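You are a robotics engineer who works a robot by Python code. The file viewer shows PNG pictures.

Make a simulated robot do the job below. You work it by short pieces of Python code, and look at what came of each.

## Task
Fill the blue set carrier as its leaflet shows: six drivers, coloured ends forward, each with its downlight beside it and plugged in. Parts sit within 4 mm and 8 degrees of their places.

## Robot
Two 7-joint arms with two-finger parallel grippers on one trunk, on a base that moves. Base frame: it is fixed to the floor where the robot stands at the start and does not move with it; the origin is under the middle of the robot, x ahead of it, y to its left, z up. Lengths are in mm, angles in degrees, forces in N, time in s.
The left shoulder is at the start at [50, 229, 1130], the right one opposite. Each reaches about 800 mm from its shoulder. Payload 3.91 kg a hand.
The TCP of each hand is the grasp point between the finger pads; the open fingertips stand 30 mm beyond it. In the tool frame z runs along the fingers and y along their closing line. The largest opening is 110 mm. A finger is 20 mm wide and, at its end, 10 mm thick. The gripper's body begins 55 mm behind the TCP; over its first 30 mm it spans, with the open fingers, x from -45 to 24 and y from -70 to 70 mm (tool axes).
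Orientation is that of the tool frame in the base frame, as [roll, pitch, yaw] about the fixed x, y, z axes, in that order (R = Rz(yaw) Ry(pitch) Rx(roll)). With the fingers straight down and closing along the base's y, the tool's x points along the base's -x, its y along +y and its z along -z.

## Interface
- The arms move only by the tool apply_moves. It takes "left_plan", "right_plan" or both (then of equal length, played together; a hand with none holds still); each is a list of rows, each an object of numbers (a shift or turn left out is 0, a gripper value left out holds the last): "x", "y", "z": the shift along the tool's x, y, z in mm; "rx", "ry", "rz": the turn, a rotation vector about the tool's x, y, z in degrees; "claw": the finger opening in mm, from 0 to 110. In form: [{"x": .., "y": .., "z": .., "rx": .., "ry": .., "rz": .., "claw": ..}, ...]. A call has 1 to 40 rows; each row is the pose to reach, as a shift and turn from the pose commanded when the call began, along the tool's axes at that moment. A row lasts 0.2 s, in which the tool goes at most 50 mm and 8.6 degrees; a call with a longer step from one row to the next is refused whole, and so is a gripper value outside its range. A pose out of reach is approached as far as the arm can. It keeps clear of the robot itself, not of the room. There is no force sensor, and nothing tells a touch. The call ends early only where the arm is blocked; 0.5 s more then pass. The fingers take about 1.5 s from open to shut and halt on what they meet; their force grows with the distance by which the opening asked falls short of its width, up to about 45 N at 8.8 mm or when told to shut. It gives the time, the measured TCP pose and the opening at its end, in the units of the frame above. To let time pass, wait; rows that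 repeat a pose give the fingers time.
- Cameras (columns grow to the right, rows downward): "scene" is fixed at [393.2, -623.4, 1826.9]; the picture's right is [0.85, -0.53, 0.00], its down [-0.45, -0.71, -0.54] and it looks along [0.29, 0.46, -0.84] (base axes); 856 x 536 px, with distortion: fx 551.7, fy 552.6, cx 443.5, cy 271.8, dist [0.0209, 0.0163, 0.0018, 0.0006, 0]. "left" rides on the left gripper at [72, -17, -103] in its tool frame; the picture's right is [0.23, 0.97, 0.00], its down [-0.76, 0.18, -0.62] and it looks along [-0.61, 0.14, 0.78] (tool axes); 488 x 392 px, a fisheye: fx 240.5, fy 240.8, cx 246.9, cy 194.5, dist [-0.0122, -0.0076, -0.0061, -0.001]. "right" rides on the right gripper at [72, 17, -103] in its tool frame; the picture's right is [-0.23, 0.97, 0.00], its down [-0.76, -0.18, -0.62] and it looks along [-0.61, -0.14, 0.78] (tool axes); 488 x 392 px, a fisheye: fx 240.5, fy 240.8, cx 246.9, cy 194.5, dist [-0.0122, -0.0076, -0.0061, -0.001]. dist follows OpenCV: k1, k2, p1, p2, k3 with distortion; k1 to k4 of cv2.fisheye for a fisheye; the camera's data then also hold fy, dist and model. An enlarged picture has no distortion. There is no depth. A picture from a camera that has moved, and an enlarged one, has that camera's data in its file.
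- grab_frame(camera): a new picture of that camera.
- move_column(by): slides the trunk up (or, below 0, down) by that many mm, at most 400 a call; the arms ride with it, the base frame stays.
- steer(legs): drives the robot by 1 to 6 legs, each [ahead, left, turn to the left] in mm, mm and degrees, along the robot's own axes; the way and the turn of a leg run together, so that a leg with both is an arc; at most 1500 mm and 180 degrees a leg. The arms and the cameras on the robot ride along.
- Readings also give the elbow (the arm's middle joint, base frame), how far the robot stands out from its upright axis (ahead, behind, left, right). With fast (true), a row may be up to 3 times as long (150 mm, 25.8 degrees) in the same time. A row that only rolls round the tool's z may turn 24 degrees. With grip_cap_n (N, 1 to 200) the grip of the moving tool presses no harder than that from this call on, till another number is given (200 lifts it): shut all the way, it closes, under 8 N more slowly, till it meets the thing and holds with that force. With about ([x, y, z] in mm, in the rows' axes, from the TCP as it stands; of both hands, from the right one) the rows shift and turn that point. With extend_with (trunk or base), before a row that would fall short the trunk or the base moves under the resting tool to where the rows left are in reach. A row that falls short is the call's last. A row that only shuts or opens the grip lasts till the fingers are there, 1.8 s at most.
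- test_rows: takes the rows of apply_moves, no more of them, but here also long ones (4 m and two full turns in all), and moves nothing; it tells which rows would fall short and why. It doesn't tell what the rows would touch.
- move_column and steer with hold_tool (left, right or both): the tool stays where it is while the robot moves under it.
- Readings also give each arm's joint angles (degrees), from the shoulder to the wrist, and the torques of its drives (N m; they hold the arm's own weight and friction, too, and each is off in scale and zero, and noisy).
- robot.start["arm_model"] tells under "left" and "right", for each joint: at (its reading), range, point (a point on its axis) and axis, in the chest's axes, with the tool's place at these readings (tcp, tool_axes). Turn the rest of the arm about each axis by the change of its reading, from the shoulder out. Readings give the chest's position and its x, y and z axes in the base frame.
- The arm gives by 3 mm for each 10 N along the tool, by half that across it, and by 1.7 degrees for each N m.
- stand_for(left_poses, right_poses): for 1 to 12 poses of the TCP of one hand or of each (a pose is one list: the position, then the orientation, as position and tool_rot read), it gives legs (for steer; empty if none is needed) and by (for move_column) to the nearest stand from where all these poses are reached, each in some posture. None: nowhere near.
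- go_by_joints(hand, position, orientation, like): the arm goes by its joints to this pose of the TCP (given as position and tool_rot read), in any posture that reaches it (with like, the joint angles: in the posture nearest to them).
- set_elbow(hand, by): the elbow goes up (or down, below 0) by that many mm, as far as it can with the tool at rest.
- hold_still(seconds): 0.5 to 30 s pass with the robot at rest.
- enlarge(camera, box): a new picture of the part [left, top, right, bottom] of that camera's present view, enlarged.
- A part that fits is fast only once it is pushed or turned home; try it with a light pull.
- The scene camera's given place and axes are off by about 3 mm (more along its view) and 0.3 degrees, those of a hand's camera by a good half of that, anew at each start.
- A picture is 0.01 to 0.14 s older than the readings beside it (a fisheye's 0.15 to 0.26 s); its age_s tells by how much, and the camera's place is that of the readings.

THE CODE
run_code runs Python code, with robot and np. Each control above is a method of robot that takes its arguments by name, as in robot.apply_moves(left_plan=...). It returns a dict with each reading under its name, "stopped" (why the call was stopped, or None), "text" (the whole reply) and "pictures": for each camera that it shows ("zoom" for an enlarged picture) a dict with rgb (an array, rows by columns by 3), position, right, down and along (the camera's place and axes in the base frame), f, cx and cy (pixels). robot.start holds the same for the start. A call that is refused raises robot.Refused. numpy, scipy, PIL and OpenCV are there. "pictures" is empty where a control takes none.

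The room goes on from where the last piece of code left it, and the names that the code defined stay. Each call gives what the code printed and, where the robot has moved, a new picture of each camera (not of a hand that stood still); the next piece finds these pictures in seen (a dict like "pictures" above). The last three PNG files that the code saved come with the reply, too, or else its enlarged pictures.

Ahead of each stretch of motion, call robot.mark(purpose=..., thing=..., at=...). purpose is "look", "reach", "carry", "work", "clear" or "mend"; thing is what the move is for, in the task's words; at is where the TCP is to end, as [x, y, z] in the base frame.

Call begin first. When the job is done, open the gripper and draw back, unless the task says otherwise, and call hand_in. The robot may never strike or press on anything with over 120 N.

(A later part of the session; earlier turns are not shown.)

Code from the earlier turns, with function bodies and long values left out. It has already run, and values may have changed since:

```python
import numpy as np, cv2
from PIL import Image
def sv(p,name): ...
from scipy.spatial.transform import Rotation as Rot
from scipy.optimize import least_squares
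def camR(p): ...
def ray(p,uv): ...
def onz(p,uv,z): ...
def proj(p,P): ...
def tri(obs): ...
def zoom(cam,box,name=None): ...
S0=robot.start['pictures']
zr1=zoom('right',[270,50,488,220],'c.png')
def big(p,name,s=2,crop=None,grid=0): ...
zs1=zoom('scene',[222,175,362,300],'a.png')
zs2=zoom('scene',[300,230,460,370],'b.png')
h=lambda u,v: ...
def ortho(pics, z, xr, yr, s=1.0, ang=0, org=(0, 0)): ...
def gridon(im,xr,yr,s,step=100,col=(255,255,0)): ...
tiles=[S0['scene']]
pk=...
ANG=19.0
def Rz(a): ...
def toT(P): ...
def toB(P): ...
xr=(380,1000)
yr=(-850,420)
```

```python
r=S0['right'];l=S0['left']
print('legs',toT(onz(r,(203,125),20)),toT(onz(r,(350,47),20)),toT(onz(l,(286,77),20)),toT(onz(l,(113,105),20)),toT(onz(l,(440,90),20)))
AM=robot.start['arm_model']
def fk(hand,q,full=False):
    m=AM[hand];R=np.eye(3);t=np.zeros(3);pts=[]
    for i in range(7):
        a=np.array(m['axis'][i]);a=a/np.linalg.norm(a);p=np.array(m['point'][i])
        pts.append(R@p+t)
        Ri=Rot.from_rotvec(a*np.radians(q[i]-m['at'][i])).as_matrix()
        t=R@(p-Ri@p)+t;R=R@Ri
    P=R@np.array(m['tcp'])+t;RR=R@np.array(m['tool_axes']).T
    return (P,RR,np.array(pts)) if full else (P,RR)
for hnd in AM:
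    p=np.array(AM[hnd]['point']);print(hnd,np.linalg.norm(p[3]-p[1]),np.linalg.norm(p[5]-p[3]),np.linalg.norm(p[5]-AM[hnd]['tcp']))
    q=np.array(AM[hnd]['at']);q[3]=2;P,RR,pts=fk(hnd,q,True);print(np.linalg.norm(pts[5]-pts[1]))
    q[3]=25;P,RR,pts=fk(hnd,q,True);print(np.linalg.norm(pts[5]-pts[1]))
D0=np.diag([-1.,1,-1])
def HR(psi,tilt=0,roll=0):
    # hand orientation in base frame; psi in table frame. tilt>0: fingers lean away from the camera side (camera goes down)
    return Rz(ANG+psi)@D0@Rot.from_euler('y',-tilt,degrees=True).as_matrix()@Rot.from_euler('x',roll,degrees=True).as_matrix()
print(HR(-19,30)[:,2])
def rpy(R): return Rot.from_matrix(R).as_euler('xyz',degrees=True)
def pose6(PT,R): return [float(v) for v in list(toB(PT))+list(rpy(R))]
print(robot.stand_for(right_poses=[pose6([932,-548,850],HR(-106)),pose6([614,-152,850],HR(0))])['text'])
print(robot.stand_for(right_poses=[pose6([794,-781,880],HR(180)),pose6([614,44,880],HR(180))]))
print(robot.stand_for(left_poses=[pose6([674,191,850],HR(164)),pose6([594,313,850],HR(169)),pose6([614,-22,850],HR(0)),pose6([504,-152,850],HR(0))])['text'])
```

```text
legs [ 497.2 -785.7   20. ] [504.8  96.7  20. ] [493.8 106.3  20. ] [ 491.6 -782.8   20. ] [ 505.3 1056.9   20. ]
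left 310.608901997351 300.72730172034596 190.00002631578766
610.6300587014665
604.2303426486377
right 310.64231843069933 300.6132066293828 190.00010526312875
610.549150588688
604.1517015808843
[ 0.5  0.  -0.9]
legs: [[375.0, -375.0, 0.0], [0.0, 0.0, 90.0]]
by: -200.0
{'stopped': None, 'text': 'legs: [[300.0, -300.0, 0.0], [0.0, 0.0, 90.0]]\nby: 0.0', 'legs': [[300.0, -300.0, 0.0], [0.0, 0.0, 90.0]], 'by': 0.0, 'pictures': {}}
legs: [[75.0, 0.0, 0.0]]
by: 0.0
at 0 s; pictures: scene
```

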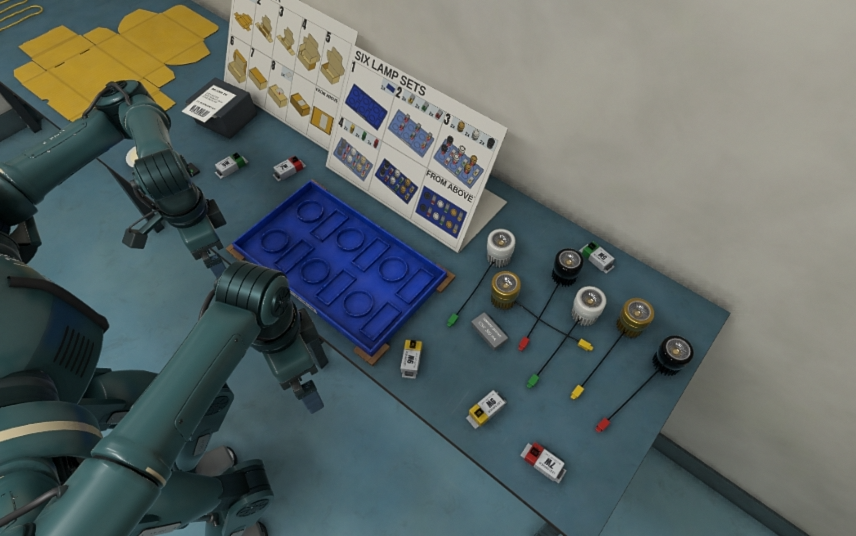

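```python
print('wall foot',toT(onz(S0['scene'],(700,477),0)),toT(onz(S0['scene'],(770,528),0)))
zq=zoom('right',[250,0,488,100]); big(zq,'a.png',2)
zq2=zoom('left',[130,0,380,80]); big(zq2,'b.png',2)
zq3=zoom('scene',[0,250,300,536],'c.png')
```

```text
wall foot [  995.1 -1090.4     0. ] [  990.  -1310.3     0. ]
at 0 s; pictures: a.png, b.png, c.png
```

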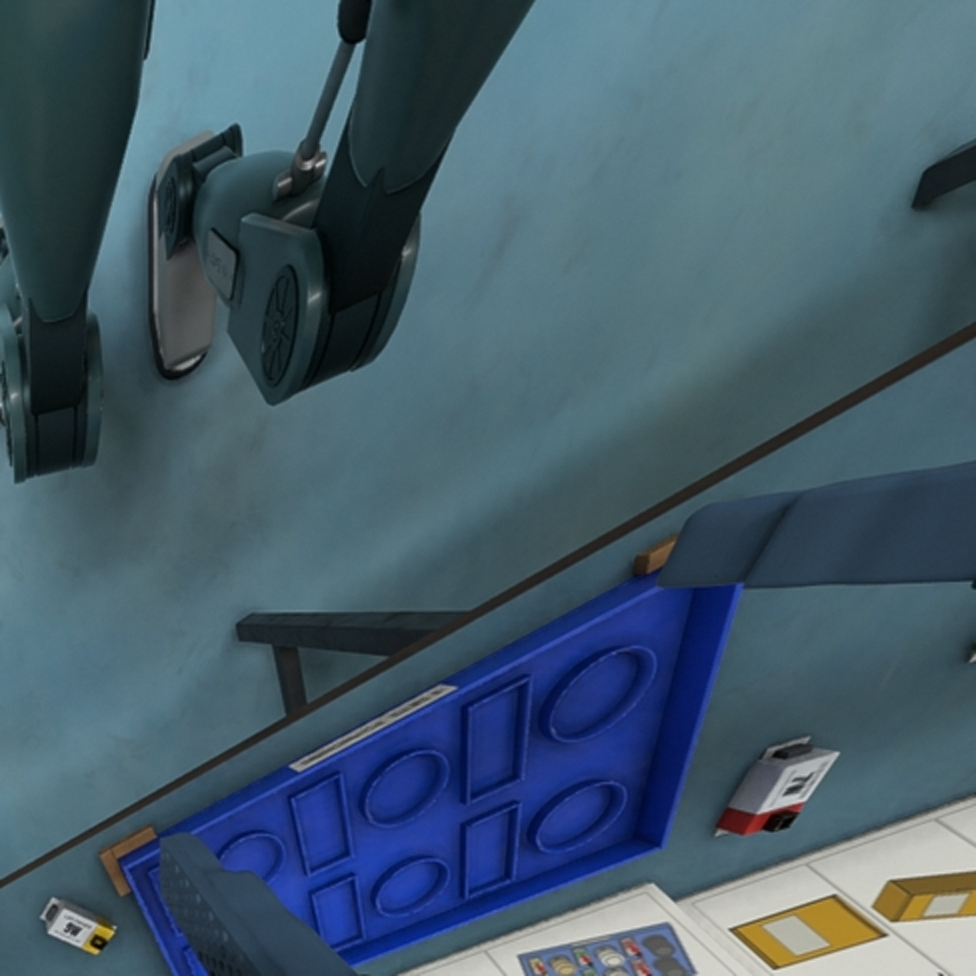

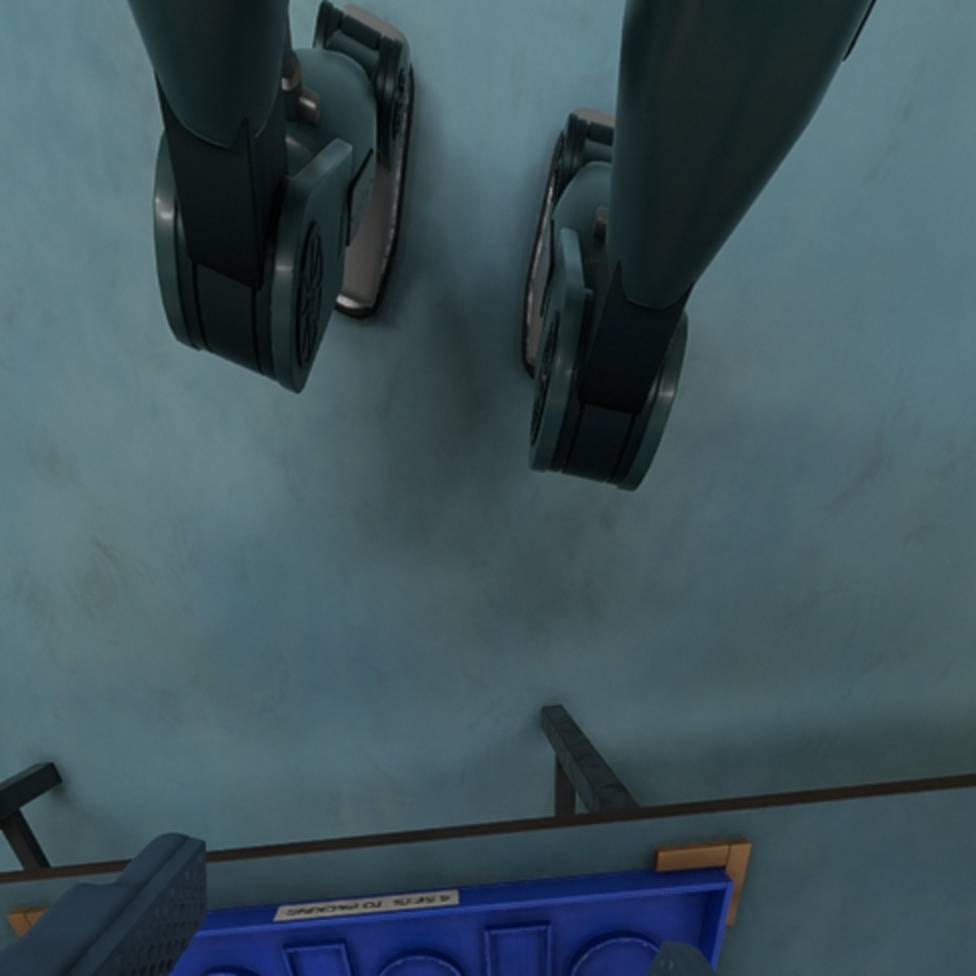

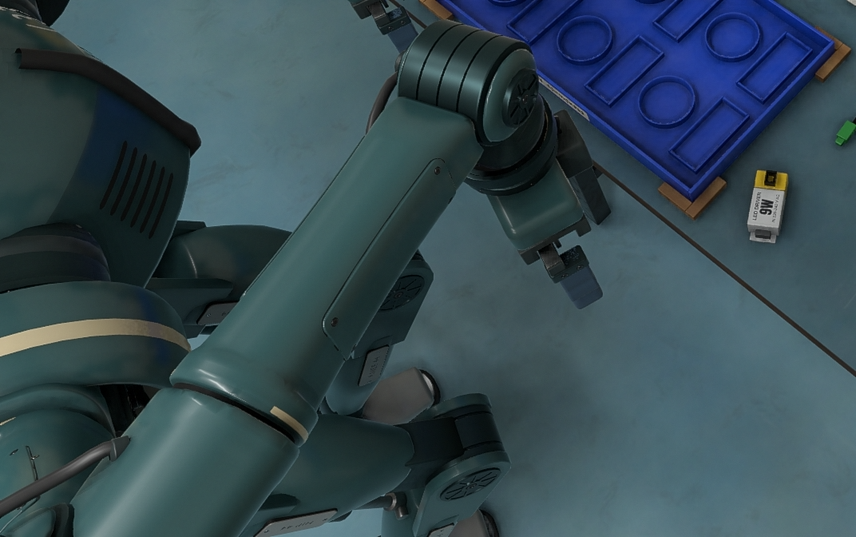

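```python
def ony(p,uv,y):
    d=ray(p,uv)[0];o=p['position'];return o+d*(y-o[1])/d[1]
for uv in [(198,143),(180,210),(150,283),(205,222),(250,225),(290,235)]:
    print(uv,ony(zq3,uv,0),ony(zq3,uv,-60),ony(zq3,uv,120))
print('knee L',tri([(zq,h(272,403)),(zq2,h(533,470))]))
print('knee R',tri([(zq,h(98,462)),(zq2,h(298,392))]))
def ik(hand,Pc,Rc,q0,w=1e-3):
    lo,hi=np.array(AM[hand]['range']).T
    def f(q):
        P,R=fk(hand,q)
        return np.r_[(P-Pc),np.degrees(Rot.from_matrix(R@Rc.T).as_rotvec())*3,w*(q-q0)]
    s=least_squares(f,np.clip(q0,lo+1,hi-1),bounds=(lo,hi),max_nfev=60)
    return s.x,np.linalg.norm(s.fun[:6])
def chest(stand):
    u,v,hd,z=stand
    return toB([u,v,z]),Rz(ANG+hd)
def ikT(hand,stand,PT,R,q0,w=1e-3):
    c,Rc=chest(stand)
    return ik(hand,Rc.T@(toB(PT)-c),Rc.T@R,np.array(q0,float),w)
for hand in AM:
    for q in ([0,0,0,2,0,0,0],[0,0,0,90,0,0,0],[45,20,0,60,0,0,0],[45,20,0,60,0,45,0]):
        P,R,pts=fk(hand,q,True);print(hand,q,pts[3],pts[5],P,R[:,0])
```

```text
(198, 143) [ 161.3    0.  1043.9] [ 183.6  -60.  1119.3] [116.7 120.  893.2]
(180, 210) [108.8   0.  969.6] [ 136.2  -60.  1052.1] [ 54.1 120.  804.6]
(150, 283) [ 39.5   0.  886.9] [ 73.5 -60.  977.3] [-28.6 120.  705.9]
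(205, 222) [114.1   0.  936.3] [ 140.9  -60.  1022. ] [ 60.4 120.  764.8]
(250, 225) [137.8   0.  899.3] [162.4 -60.  988.6] [ 88.6 120.  720.8]
(290, 235) [155.3   0.  852. ] [178.2 -60.  945.8] [109.6 120.  664.3]
knee L (array([199.4, 102.5, 421.5]), [0.26, 0.26])
knee R (array([203.2, -96.9, 454.4]), [0.9, 0.9])
left [0, 0, 0, 2, 0, 0, 0] [  69.9  229.  -310. ] [  60.4  228.9 -610.5] [  67.1  229.  -800.4] [-1. -0. -0.]
left [0, 0, 0, 90, 0, 0, 0] [  69.9  229.  -310. ] [ 370.   228.9 -329.9] [ 560.   229.  -329.9] [ 0. -0. -1.]
left [45, 20, 0, 60, 0, 0, 0] [ 270.1  335.  -191.9] [ 557.9  392.1 -126.4] [737.4 424.7 -73.1] [ 0.2  0.3 -0.9]
left [45, 20, 0, 60, 0, 45, 0] [ 270.1  335.  -191.9] [ 557.9  392.1 -126.4] [655.  375.4  36.1] [ 0.8  0.3 -0.5]
right [0, 0, 0, 2, 0, 0, 0] [  70. -229. -310.] [  60.5 -229.  -610.5] [  67.1 -229.1 -800.3] [-1.  0. -0.]
right [0, 0, 0, 90, 0, 0, 0] [  70. -229. -310.] [ 370. -229. -330.] [ 560.  -229.1 -330. ] [-0.  0. -1.]
right [45, 20, 0, 60, 0, 0, 0] [ 270.1 -335.  -191.8] [ 557.9 -392.3 -126.4] [ 737.4 -424.8  -73.1] [ 0.2 -0.3 -0.9]
right [45, 20, 0, 60, 0, 45, 0] [ 270.1 -335.  -191.8] [ 557.9 -392.3 -126.4] [ 655.  -375.5   36.1] [ 0.8 -0.3 -0.5]
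at 0 s; pictures: none, as the robot has not moved
```

```python
import time
def zat(cam,p,PT,half,name=None):
    uv=proj(p,toB(PT)); return zoom(cam,[uv[0]-half,uv[1]-half*.6,uv[0]+half,uv[1]+half*.6] if cam=='scene' else [uv[0]-half,uv[1]-half,uv[0]+half,uv[1]+half],name)
DR={'R1':(674,191),'G1':(594,313),'Y1':(482,-383),'Y2':(490,-561),'R2':(478,-700),'G2':(928,-548)}
ZD={k:zat('scene',S0['scene'],[*v,815],40) for k,v in DR.items()}
sv(ZD['R2'],'a.png');sv(ZD['R1'],'b.png');sv(ZD['Y1'],'c.png')
# leaflet: right edge bottom / top
b=onz(S0['scene'],(458,252),805);print(toT(b))
d=toT(ray(S0['scene'],(507,128))[0]);o=toT(S0['scene']['position']);print('top',o+d*(toT(b)[1]-o[1])/d[1])
```

```text
[ 744.5 -297.3  805. ]
top [ 891.8 -297.3 1066.3]
at 0 s; pictures: a.png, b.png, c.png
```

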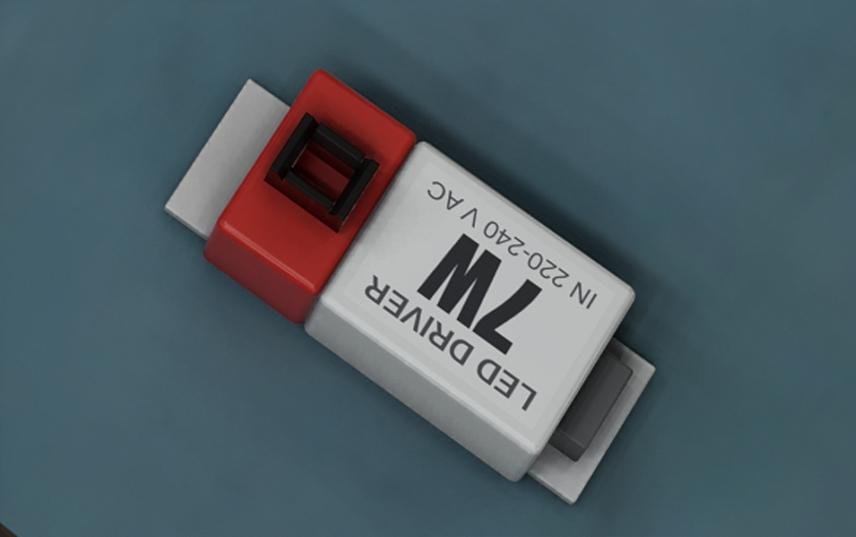

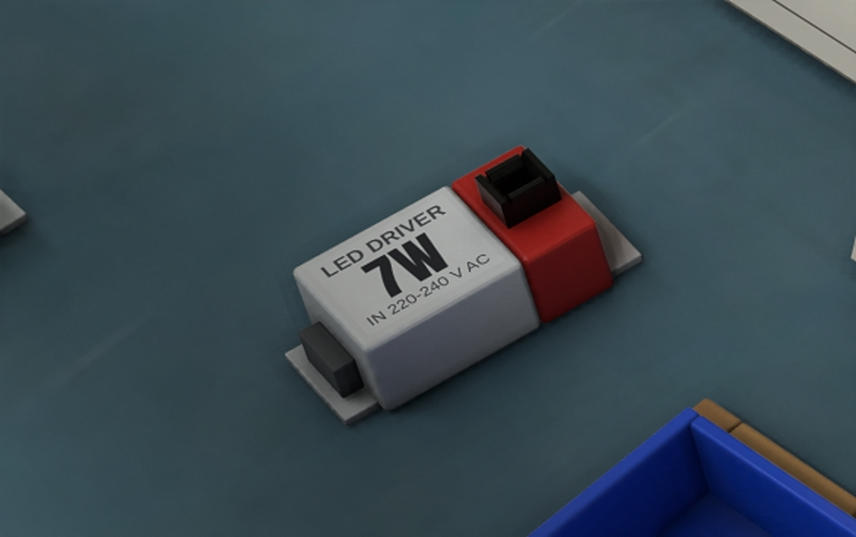

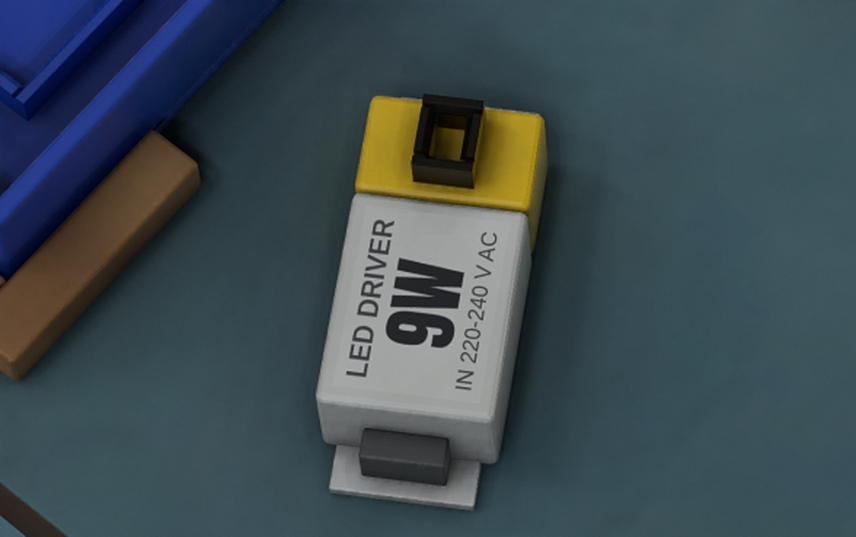

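```python
ZT=805.
def place(pts,pose,z=None):
    # pts in part frame -> table frame ; pose (u,v,heading)
    return np.array(pts,float)@Rz(pose[2]).T+[pose[0],pose[1],ZT if z is None else z]
obs={'R2':[('T',1,-1,(249,79)),('T',1,1,(165,208)),('T',-1,-1,(656,368)),('T',-1,1,(574,502)),('U',1,-1,(317,66)),('B',1,1,(202,259)),('U',-1,-1,(638,292)),('U',-1,1,(536,458)),('B',-1,1,(517,484)),
           ('S',1,-1,(308,112)),('S',1,1,(270,170)),('S',-1,-1,(380,163)),('S',-1,1,(342,222)),('s',1,1,(265,180)),('s',-1,1,(336,233))],
     'R1':[('T',1,1,(580,191)),('T',1,-1,(642,255)),('T',-1,1,(285,353)),('T',-1,-1,(347,421)),('U',-1,1,(291,270)),('U',-1,-1,(367,350)),('B',-1,-1,(386,412)),('U',1,-1,(596,222)),('B',1,-1,(614,286)),('U',1,1,(521,145)),
           ('S',1,1,(527,149)),('S',1,-1,(556,178)),('S',-1,1,(475,178)),('S',-1,-1,(503,207)),('s',-1,-1,(509,229)),('s',1,-1,(562,200))],
     'Y1':[('T',-1,1,(330,489)),('T',-1,-1,(474,506)),('U',1,1,(371,95)),('U',1,-1,(544,114)),('U',-1,1,(316,398)),('U',-1,-1,(492,421)),('B',-1,-1,(497,465)),('B',-1,1,(323,443)),
           ('S',1,1,(424,94)),('S',1,-1,(484,100)),('S',-1,1,(412,163)),('S',-1,-1,(474,169)),('s',-1,1,(414,181)),('s',-1,-1,(473,188))]}
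def dpt(k,a,b,d):
    Lt,Wt,Lb,W,H,sa,sl,sw,sh=d
    return {'T':[a*Lt/2,b*Wt/2,2],'U':[a*Lb/2,b*W/2,H],'B':[a*Lb/2,b*W/2,0],'S':[sa+a*sl/2,b*sw/2,H+sh],'s':[sa+a*sl/2,b*sw/2,H]}[k]
def f(x):
    r=[]
    for i,k in enumerate(obs):
        for t,a,b,uv in obs[k]:
            r+=list(proj(ZD[k],toB(place(dpt(t,a,b,x[:9]),x[9+3*i:12+3*i])))-uv)
    return np.array(r)
s=least_squares(f,[80,28,62,33,26,20,14,12,8,478,-700,90,674,191,-16,482,-383,30])
print(s.x,np.abs(s.fun).max(),s.fun.std())
```

```text
[  79.6   26.8   61.3   32.3   21.2   21.1   14.    11.4    8.   476.7 -699.3   92.   675.7  181.8  -11.   481.4 -385.4   31.3] 2.7572672254938198 1.0326809723406722
at 0 s; pictures: none, as the robot has not moved
```

```python
zw=zoom('scene',[620,400,800,536],'a.png')
zg=zoom('scene',[235,280,355,425],'b.png')
zg2=zoom('scene',[110,170,250,290],'c.png')
```

```text
at 0 s; pictures: a.png, b.png, c.png
```

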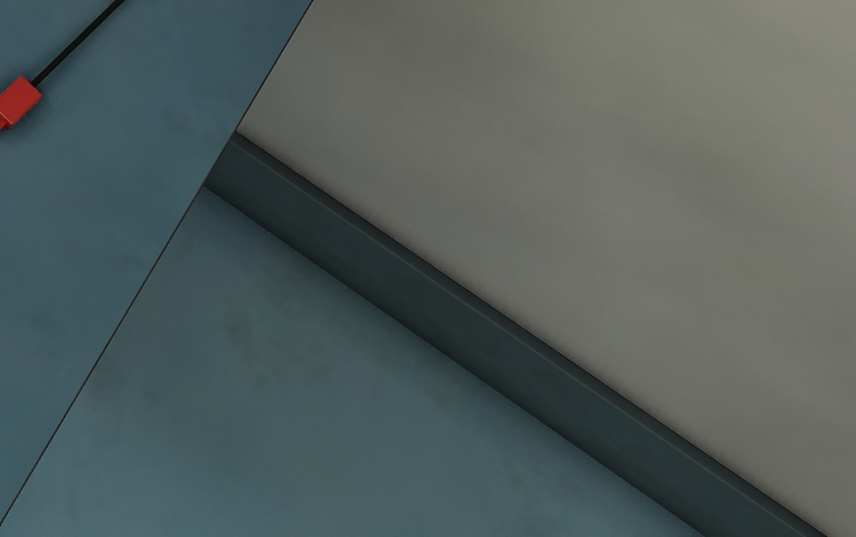

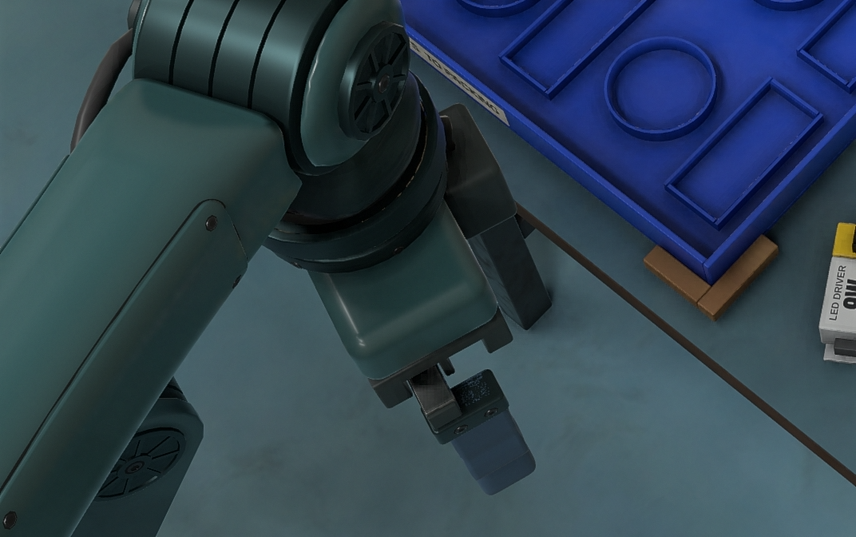

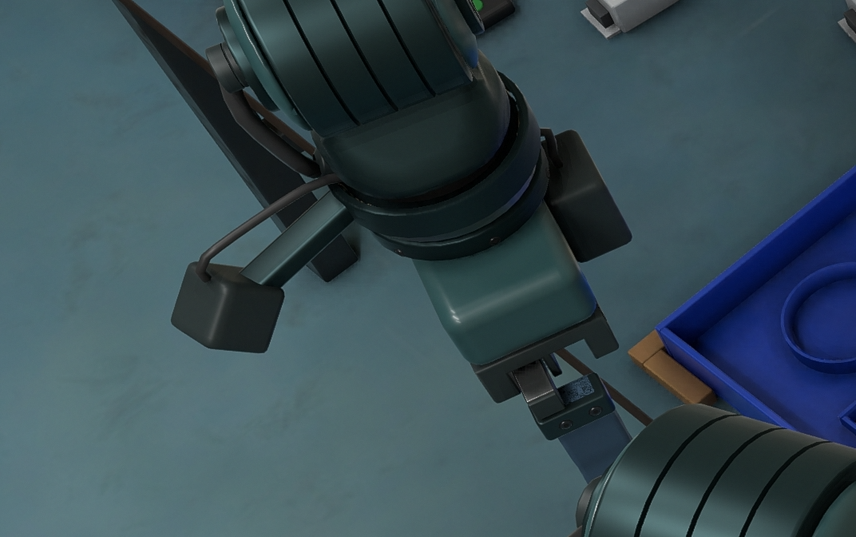

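```python
RT=Rz(ANG)
def HT(psi,tilt=0,roll=0):
    return Rz(psi)@D0@Rot.from_euler('y',-tilt,degrees=True).as_matrix()@Rot.from_euler('x',roll,degrees=True).as_matrix()
CAL={k:np.zeros(6) for k in ('scene','left','right')}   # camera-frame shift(mm), rotvec(deg)
def tp(p,cam,cal=None):
    # picture in table frame, calibrated
    c=CAL[cam] if cal is None else cal
    R=RT.T@camR(p);o=toT(p['position'])+R@c[:3];R=R@Rot.from_rotvec(np.radians(c[3:])).as_matrix()
    q=dict(p);q.update(position=o,right=R[:,0],down=R[:,1],along=R[:,2],cam=cam,raw=p);return q
LAST=robot.start
def meas(hand,r=None):
    r=r or LAST
    return toT(r[hand+'_position']),RT.T@Rot.from_euler('xyz',r[hand+'_tool_rot'],degrees=True).as_matrix()
CMD={k:meas(k) for k in ('left','right')};CLAW={'left':110.,'right':110.}
def rang(A,B): return np.degrees(np.linalg.norm(Rot.from_matrix(A@B.T).as_rotvec()))
def W(P,R=None,claw=None,v=220,r=40,spin=0):
    return dict(P=np.array(P,float),R=R,claw=claw,v=v,r=r,spin=spin)
def gen(hand,wps,wmax=8.2,start=None):
    P0,R0=start or CMD[hand];c0=CLAW[hand]
    D=[];Pp,Rp,cp=P0,R0,c0
    for w in wps:
        R=Rp if w['R'] is None else w['R'];c=cp if w['claw'] is None else w['claw']
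        rv=Rot.from_matrix(R@Rp.T).as_rotvec();a=np.linalg.norm(rv)
        if w['spin'] and a>1e-3 and rv[2]*w['spin']<0: rv=rv/a*(a-2*np.pi);a=np.linalg.norm(rv)
        L=np.linalg.norm(w['P']-Pp)
        T=max(L/(w['v']*.2),np.degrees(a)/wmax,abs(c-cp)/14.,.3)
        n=max(int(np.ceil(T*10)),1)
        for i in range(1,n+1):
            t=i/n;D.append((Pp+(w['P']-Pp)*t,Rot.from_rotvec(rv*t).as_matrix()@Rp,cp+(c-cp)*t))
        Pp,Rp,cp=w['P'],R,c
    k=int(max(w['r'] for w in wps)>0)*12
    Ps=np.array([P0]+[d[0] for d in D]);Q=Rot.from_matrix(np.array([R0]+[d[1] for d in D])).as_quat();C=np.array([c0]+[d[2] for d in D])
    for i in range(1,len(Q)):
        if Q[i]@Q[i-1]<0:Q[i]*=-1
    A=np.c_[Ps,Q,C]
    if k:
        A=np.r_[np.repeat(A[:1],k,0),A,np.repeat(A[-1:],k,0)]
        A=np.array([A[i:i+k+1].mean(0) for i in range(len(A)-k)])
    n=int(np.ceil((len(A)-1)/10));out=[]
    for i in range(1,n+1):
        t=i*(len(A)-1)/n;j=min(int(t),len(A)-2);a=A[j]+(A[j+1]-A[j])*(t-j)
        out.append((a[:3],Rot.from_quat(a[3:7]).as_matrix(),float(a[7])))
    return out
def torows(base,poses):
    P0,R0=base;rows=[]
    for P,R,c in poses:
        d=R0.T@(P-P0);rv=np.degrees(Rot.from_matrix(R0.T@R).as_rotvec())
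        rows.append(dict(x=float(d[0]),y=float(d[1]),z=float(d[2]),rx=float(rv[0]),ry=float(rv[1]),rz=float(rv[2]),claw=round(float(c),2)))
    return rows
def report(hand):
    P,R=meas(hand);Pc,Rc=CMD[hand]
    print(hand,'t %.1f'%LAST['time'],'at',P,'err',P-Pc,np.round(np.degrees(Rot.from_matrix(R@Rc.T).as_rotvec()),2).tolist(),'w',LAST[hand+'_width'],'q',np.array(LAST[hand+'_joint angles']).round(0),'chest z',LAST['chest position'][2])
def test(hand,wps,**k):
    poses=gen(hand,wps,**k);st=max(1,int(np.ceil(len(poses)/40)))
    pp=poses[::-1][::st][::-1]
    t=robot.test_rows(**{hand+'_plan':torows(CMD[hand],pp)})['text'];print(len(poses),'rows:',t);return t
def play(plans,**kw):
    global LAST
    n=max(len(v) for v in plans.values())
    plans={h:v+[v[-1]]*(n-len(v)) for h,v in plans.items()}
    for i in range(0,n,40):
        r=robot.apply_moves(**{h+'_plan':torows(CMD[h],v[i:i+40]) for h,v in plans.items()},**kw);LAST=r
        for h,v in plans.items():
            CMD[h]=v[i:i+40][-1][:2];CLAW[h]=v[i:i+40][-1][2]
        if r['stopped'] or any(np.linalg.norm(meas(h)[0]-CMD[h][0])>12 for h in plans):
            print('STOPPED',r['stopped'],r['text'][:600])
            for h in plans: report(h);CMD[h]=meas(h)
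            raise RuntimeError('stopped')
    for h in plans: report(h)
    return r
def go(hand,wps,wmax=8.2,**kw): return play({hand:gen(hand,wps,wmax)},**kw)
def grip(hand,c,**kw): return play({hand:[(CMD[hand][0],CMD[hand][1],c)]},**kw)
def mark(purpose,thing,PT): robot.mark(purpose=purpose,thing=thing,at=[round(float(v),1) for v in toB(PT)])
def resync():
    for k in CMD: CMD[k]=meas(k)
def standT():
    c=toT(LAST['chest position']);ax=np.array(LAST['chest axes'])[0]
    return np.array([c[0],c[1],LAST['robot x, y, heading'][2]-ANG,c[2]])
def leg_to(u,v,hd):
    s=standT();th=hd-s[2];D=Rz(-s[2]-th/2)@[u-s[0],v-s[1],0]
    k=1 if abs(th)<1e-3 else np.radians(th/2)/np.sin(np.radians(th/2))
    return [float(D[0]*k),float(D[1]*k),float(th)]
# ---------- edge fitting ----------
def box(c,s,r=0,edges=True): return dict(c=np.array(c,float),h=np.array(s,float)/2,r=r,edges=edges)
DRV=[box([0,0,1],[79.8,27,2]),box([0,0,11],[62,33,22],1.6),box([21,0,25.6],[14,11.4,7.2],0),box([-34,0,7],[6,16,10],0,False)]
def occl(o,Pts,boxes,R,t,shr=0.3):
    ol=(o-t)@R;Pl=(Pts-t)@R;d=Pl-ol;m=np.zeros(len(Pts),bool)
    d=np.where(np.abs(d)<1e-9,1e-9,d)
    for b in boxes:
        hh=b['h']-shr-b['r']*.45
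        t1=(b['c']-hh-ol)/d;t2=(b['c']+hh-ol)/d
        tn=np.minimum(t1,t2).max(1);tf=np.maximum(t1,t2).min(1)
        m|=(tn<tf)&(tn<1-1e-4)&(tf>0)
    return m
def handboxes(w):
    return [box([0,s*(w/2+6),-5],[22,13,72]) for s in (1,-1)]+[box([0,s*(w/2+8),-25],[32,20,60]) for s in (1,-1)]+[box([-10,0,-85],[72,110,64])]
def boxedges(boxes,ol,step=2.,skipbottom=False):
    Pn=[];Tn=[]
    for b in boxes:
        if not b['edges']: continue
        for ax in range(3):
            i,j=[a for a in range(3) if a!=ax]
            for si in (-1,1):
                for sj in (-1,1):
                    vi=si*(ol[i]-b['c'][i])>b['h'][i];vj=sj*(ol[j]-b['c'][j])>b['h'][j]
                    if not(vi or vj): continue
                    if vi and vj and b['r']>0.3: continue
                    L=b['h'][ax]-max(b['r']*1.3,.7)
                    if L<=.5: continue
                    for tt in np.linspace(-L,L,max(2,int(2*L/step))):
                        p=b['c'].copy();p[ax]+=tt;p[i]+=si*(b['h'][i]-b['r']);p[j]+=sj*(b['h'][j]-b['r'])
                        T=np.zeros(3);T[ax]=1
                        if b['r']>0:
                            n=np.cross(p-ol,T);n/=np.linalg.norm(n)
                            if n[i]*si+n[j]*sj<0:n=-n
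                            p=p+n*b['r']
                        Pn.append(p);Tn.append(T)
    return np.array(Pn),np.array(Tn)
def boxmodel(boxes,step=2.):
    def m(o,R,t):
        Pl,Tl=boxedges(boxes,(o-t)@R,step);P=Pl@R.T+t
        k=~occl(o,P,boxes,R,t);return Pl[k],Tl[k]
    return m
def prep(p,sig=1.0):
    key='g%g'%sig
    if key not in p: p[key]=cv2.GaussianBlur(np.sqrt(p['rgb'].astype(np.float32))*16,(0,0),sig)
    return p[key]
def search(p,P,T,rad,sig=1.0):
    uv=proj(p,P);t=proj(p,P+T*.5)-uv;t/=np.linalg.norm(t,axis=1,keepdims=True)+1e-9;n=np.c_[-t[:,1],t[:,0]]
    H,Wd=p['rgb'].shape[:2];ss=np.arange(-rad-1,rad+1.01,.5);g=prep(p,sig)
    acc=0
    for o in (-1.5,0,1.5):
        X=(uv[:,None,:]+n[:,None,:]*ss[None,:,None]+t[:,None,:]*o).astype(np.float32)
        acc=acc+cv2.remap(g,X[...,0],X[...,1],cv2.INTER_LINEAR,borderMode=cv2.BORDER_REPLICATE)/3
    G=np.linalg.norm(acc[:,4:]-acc[:,:-4],axis=2)/2;s2=ss[2:-2]
    Gw=G*np.exp(-.5*(s2/(rad*.9))**2);j=Gw.argmax(1);ii=np.arange(len(j))
    jj=np.clip(j,1,len(s2)-2);a,b,c=G[ii,jj-1],G[ii,jj],G[ii,jj+1]
    off=np.clip(.5*(a-c)/np.minimum(a-2*b+c,-1e-6),-1,1)*.5
    ok=(uv[:,0]>3)&(uv[:,0]<Wd-4)&(uv[:,1]>3)&(uv[:,1]<H-4)&(j>0)&(j<len(s2)-1)&(b>1.2)
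    return uv+n*(s2[jj]+off)[:,None],n,np.minimum(b/8,1)**.5,ok
def efit(pics,model,posef,x0,rads=(4,2.5,1.5,1,.8),prior=None,extra=None,ret=False):
    # rads in mm
    x=np.array(x0,float);x00=x.copy()
    for rad in rads:
        R,t=posef(x);M=[]
        for p in pics:
            Pl,Tl=model(p['position'],R,t);P=Pl@R.T+t;k=np.ones(len(P),bool)
            if 'tool' in p: k&=~occl(p['position'],P,handboxes(p['w']),p['tool'][1],p['tool'][0],0)
            if extra:
                for bx,Rb,tb in extra: k&=~occl(p['position'],P,bx,Rb,tb,-1)
            Pl,Tl,P=Pl[k],Tl[k],P[k]
            if len(P)==0: continue
            sc=p['f']/np.median((P-p['position'])@p['along'])
            e,n,w,ok=search(p,P,Tl@R.T,max(rad*sc,2))
            M.append((p,Pl[ok],e[ok],n[ok],w[ok],sc))
        def f(x):
            R,t=posef(x);r=[((proj(p,Pl@R.T+t)-e)*n).sum(1)*w/sc for p,Pl,e,n,w,sc in M if len(Pl)]
            if prior is not None: r.append((x-x00)/np.array(prior)*.3)
            return np.concatenate(r)
        s=least_squares(f,x,loss='cauchy',f_scale=rad*.3);x=s.x
    info='n %d med %.2f'%(len(s.fun),np.median(np.abs(s.fun)))
    return (x,info,M) if ret else (x,info)
def overlay(p,items,s=1,col=(255,0,255)):
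    im=cv2.resize(p['rgb'],None,fx=s,fy=s,interpolation=cv2.INTER_CUBIC) if s!=1 else p['rgb'].copy()
    for model,R,t in items:
        Pl,_=model(p['position'],R,t);P=Pl@R.T+t
        if 'tool' in p: P=P[~occl(p['position'],P,handboxes(p['w']),p['tool'][1],p['tool'][0],0)]
        if len(P):
            for u,v in (proj(p,P)+.5)*s-.5:
                if abs(u)<5000 and abs(v)<5000: cv2.circle(im,(int(round(u)),int(round(v))),1,col,-1)
    return im
def save(ims,name,cols=None):
    if isinstance(ims,np.ndarray): ims=[ims]
    cols=cols or len(ims);H=max(i.shape[0] for i in ims);Wd=max(i.shape[1] for i in ims)
    out=np.zeros((H*int(np.ceil(len(ims)/cols)),Wd*cols,3),np.uint8)
    for k,i in enumerate(ims): out[k//cols*H:k//cols*H+i.shape[0],k%cols*Wd:k%cols*Wd+i.shape[1]]=i
    Image.fromarray(out).save(name)
MD=boxmodel(DRV)
flat=lambda z:(lambda x:(Rz(x[2]),np.array([x[0],x[1],z])))
DP={'R1':(675.7,181.8,-11),'G1':(594,305,-7),'Y1':(481.4,-385.4,31.3),'Y2':(490,-561,169),'R2':(476.7,-699.3,92),'G2':(926,-550,82)}
ims=[]
for k in DP:
    p=tp(ZD[k],'scene');x,info=efit([p],MD,flat(ZT),DP[k],rads=(6,4,2.5,1.5,1));DP[k]=x;print(k,x,info)
    ims.append(overlay(p,[(MD,*flat(ZT)(x))])[40:500,130:730])
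save(ims,'a.png',3)
```

```text
R1 [675.7 181.9 -11. ] n 183 med 0.17
G1 [592.9 301.6  -6.9] n 180 med 0.17
Y1 [ 481.4 -385.3   31.2] n 171 med 0.08
Y2 [ 490.8 -563.1  168.5] n 186 med 0.11
R2 [ 476.7 -699.1   91.8] n 192 med 0.11
G2 [ 923.6 -549.8   78.1] n 185 med 0.12
at 0 s; pictures: a.png
```

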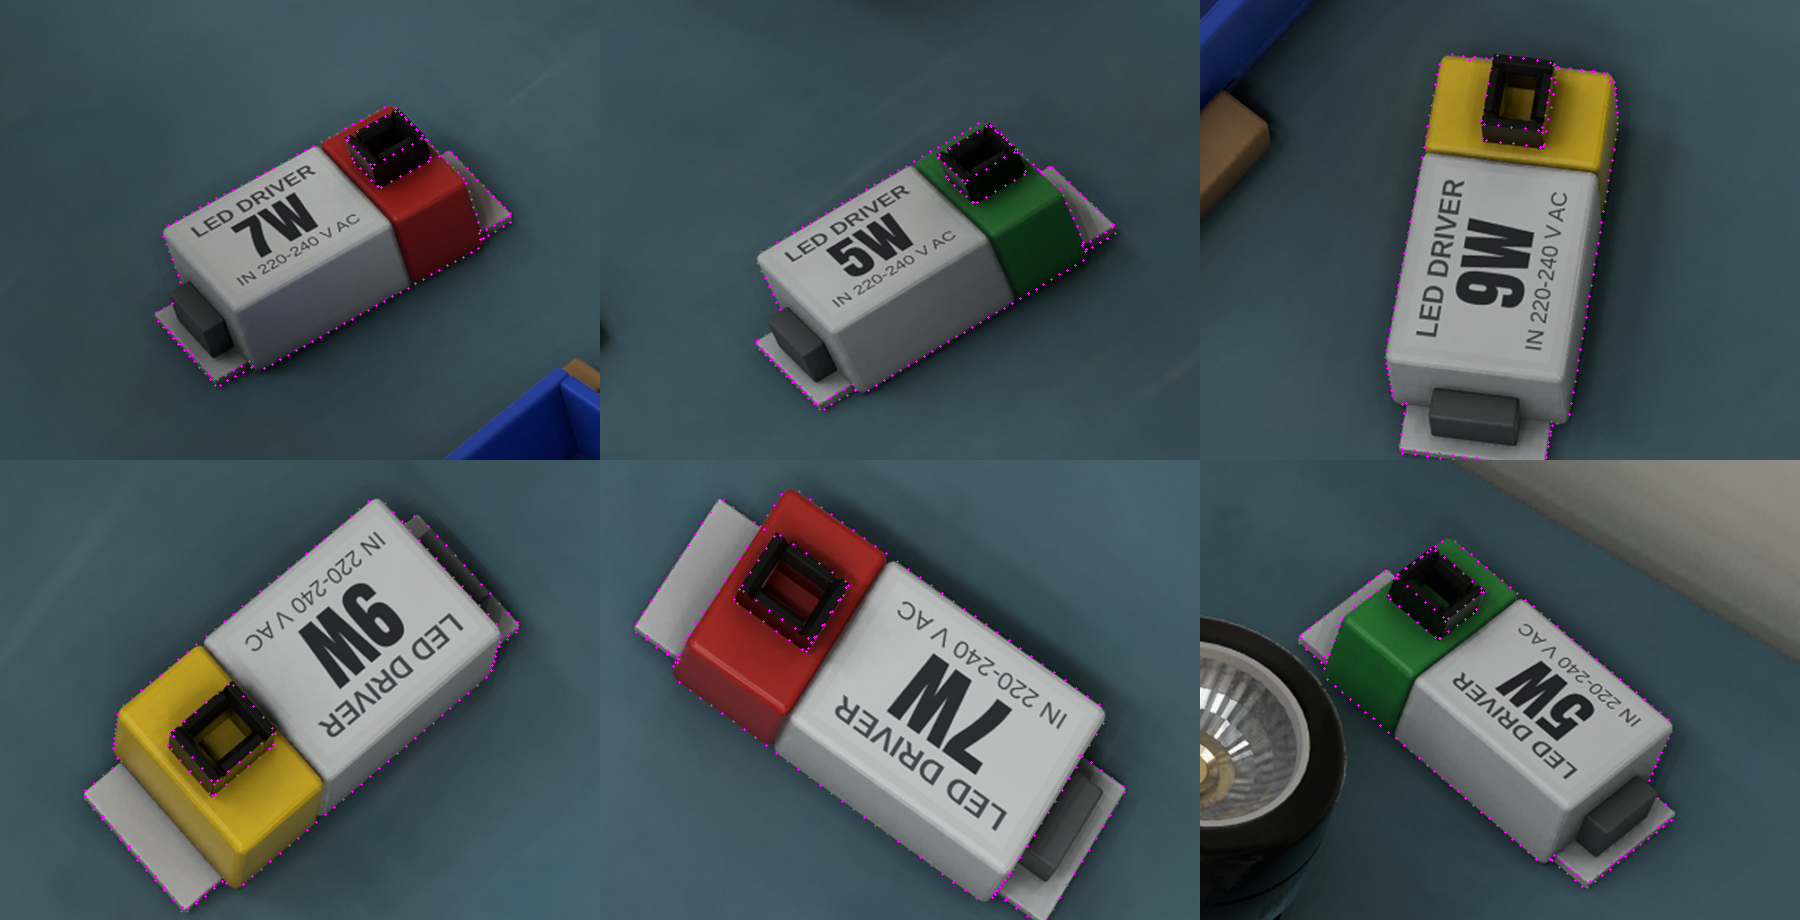

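```python
def look(cam,PT,half,name=None):
    # enlarged picture about table point PT, half = half size in mm
    if cam=='scene': p=tp(S0['scene'],'scene')
    else: p=tp(robot.grab_frame(camera=cam)['pictures'][cam],cam)
    uv=proj(p,PT);hp=half*p['f']/np.linalg.norm(PT-p['position'])
    H,Wd=p['rgb'].shape[:2]
    bx=[uv[0]-hp*(1.6 if cam=='scene' else 1),uv[1]-hp,uv[0]+hp*(1.6 if cam=='scene' else 1),uv[1]+hp]
    bx=np.clip(bx,0,[Wd,H,Wd,H])
    z=tp(zoom(cam,bx),cam)
    if cam!='scene': z['tool']=meas(cam);z['w']=LAST[cam+'_width']
    if name: sv(z,name)
    return z
OBS=[]  # (thing, picture)
for k in DP: OBS.append((k,tp(ZD[k],'scene')))
OBS+= [('C',tp(zs1,'scene')),('C',tp(zs2,'scene'))]
new=[]
for cam,k in [('left','G1'),('left','Y2'),('right','Y1'),('right','Y2'),('right','R2'),('right','R1')]:
    new.append((k,look(cam,np.array([*DP[k][:2],815]),70)))
for cam,P in [('left',(530,10,815)),('left',(520,-120,815)),('right',(550,-130,815)),('right',(550,0,815))]:
    new.append(('C',look(cam,np.array(P,float),95)))
OBS+=new
save([p['rgb'][::2,::2] for k,p in new],'a.png',5)
leg=leg_to(130,-130,0);print(leg)
mark('reach','drivers',[477,-75,1039])
LAST=robot.steer(legs=[leg]);print(LAST['text']);resync();print(standT())
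```

```text
[150.6114690847342, -106.09099555581648, 19.2]
time: 1.9
left_position: [475.8, 89.5, 1037.7]
left_tool_rot: [-180.0, -0.1, -160.7]
left_width: 110.0
left_joint angles: [90.4, 24.8, -71.3, 115.7, -81.2, 106.8, -87.8]
left_joint torques: [12.89, -0.14, 5.7, -0.23, 0.0, 0.09, 0.12]
left_elbow: [371.5, 356.6, 1140.1]
right_position: [614.1, -194.6, 1119.0]
right_tool_rot: [180.0, 0.0, -160.5]
right_width: 110.0
right_joint angles: [-20.4, 135.3, 35.5, 110.5, -48.3, 82.0, -140.3]
right_joint torques: [7.68, 3.57, 3.3, -5.14, -0.03, -0.07, 0.05]
right_elbow: [449.3, -442.9, 1339.0]
trunk travel left (down, up): [-350.0, 153.0]
robot x, y, heading: [163.0, -76.3, 19.5]
stands out: [432.0, 295.0, 405.0, 514.0]
chest position: [165.8, -77.9, 1129.5]
chest axes: [[0.9433, 0.332, -0.0002], [-0.332, 0.9433, 0.0002], [0.0002, -0.0001, 1.0]]
[ 131.4 -127.6    0.5 1129.5]
at 2 s; pictures: scene, right, left, a.png
```

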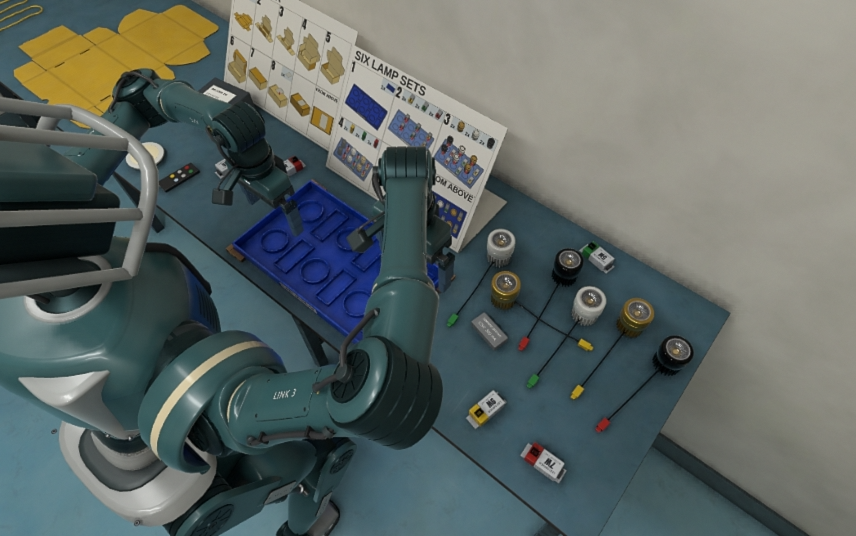

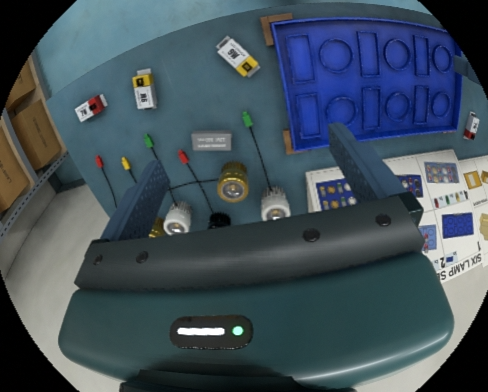

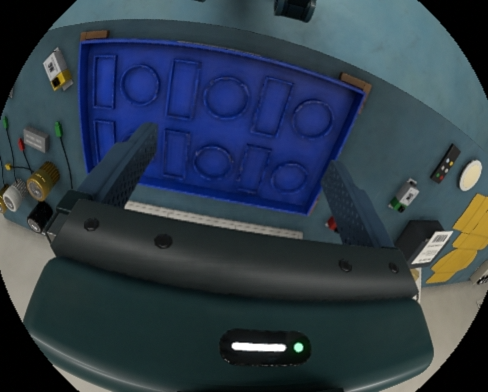

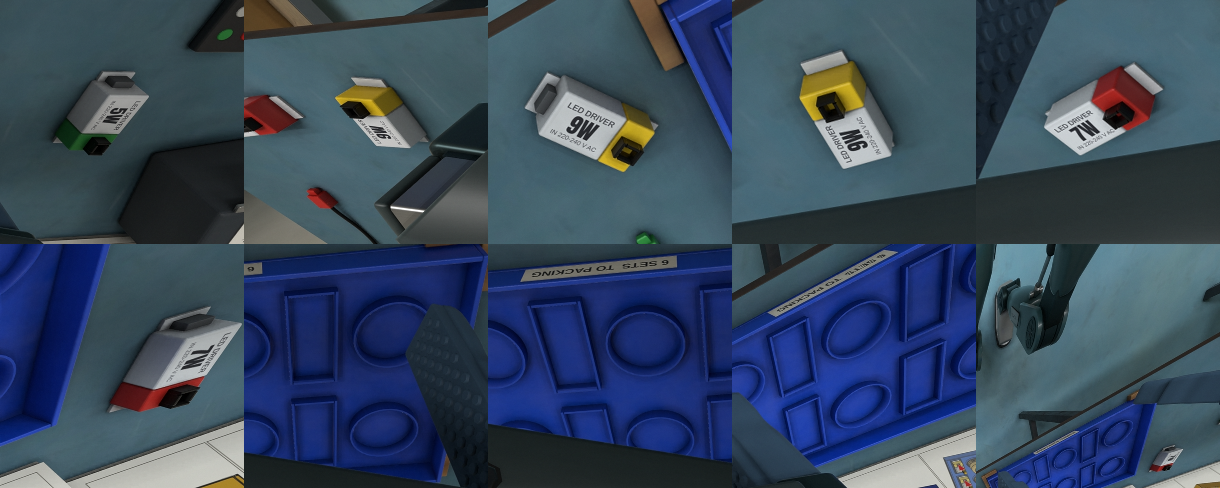

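```python
new=[]
for cam,k in [('left','G1'),('left','Y1'),('right','Y1'),('right','Y2'),('right','R2'),('right','R1')]:
    new.append((k,look(cam,np.array([*DP[k][:2],815]),65)))
for cam,P in [('left',(504,10,815)),('left',(504,-120,815)),('left',(504,-250,815)),('left',(614,10,815)),('left',(614,-120,815)),('right',(504,-250,815)),('right',(614,-250,815)),('right',(560,-120,815))]:
    new.append(('C',look(cam,np.array(P,float),75)))
OBS+=new
save([p['rgb'] for k,p in new[6:]],'a.png',4)
```

```text
at 2 s; pictures: a.png
```

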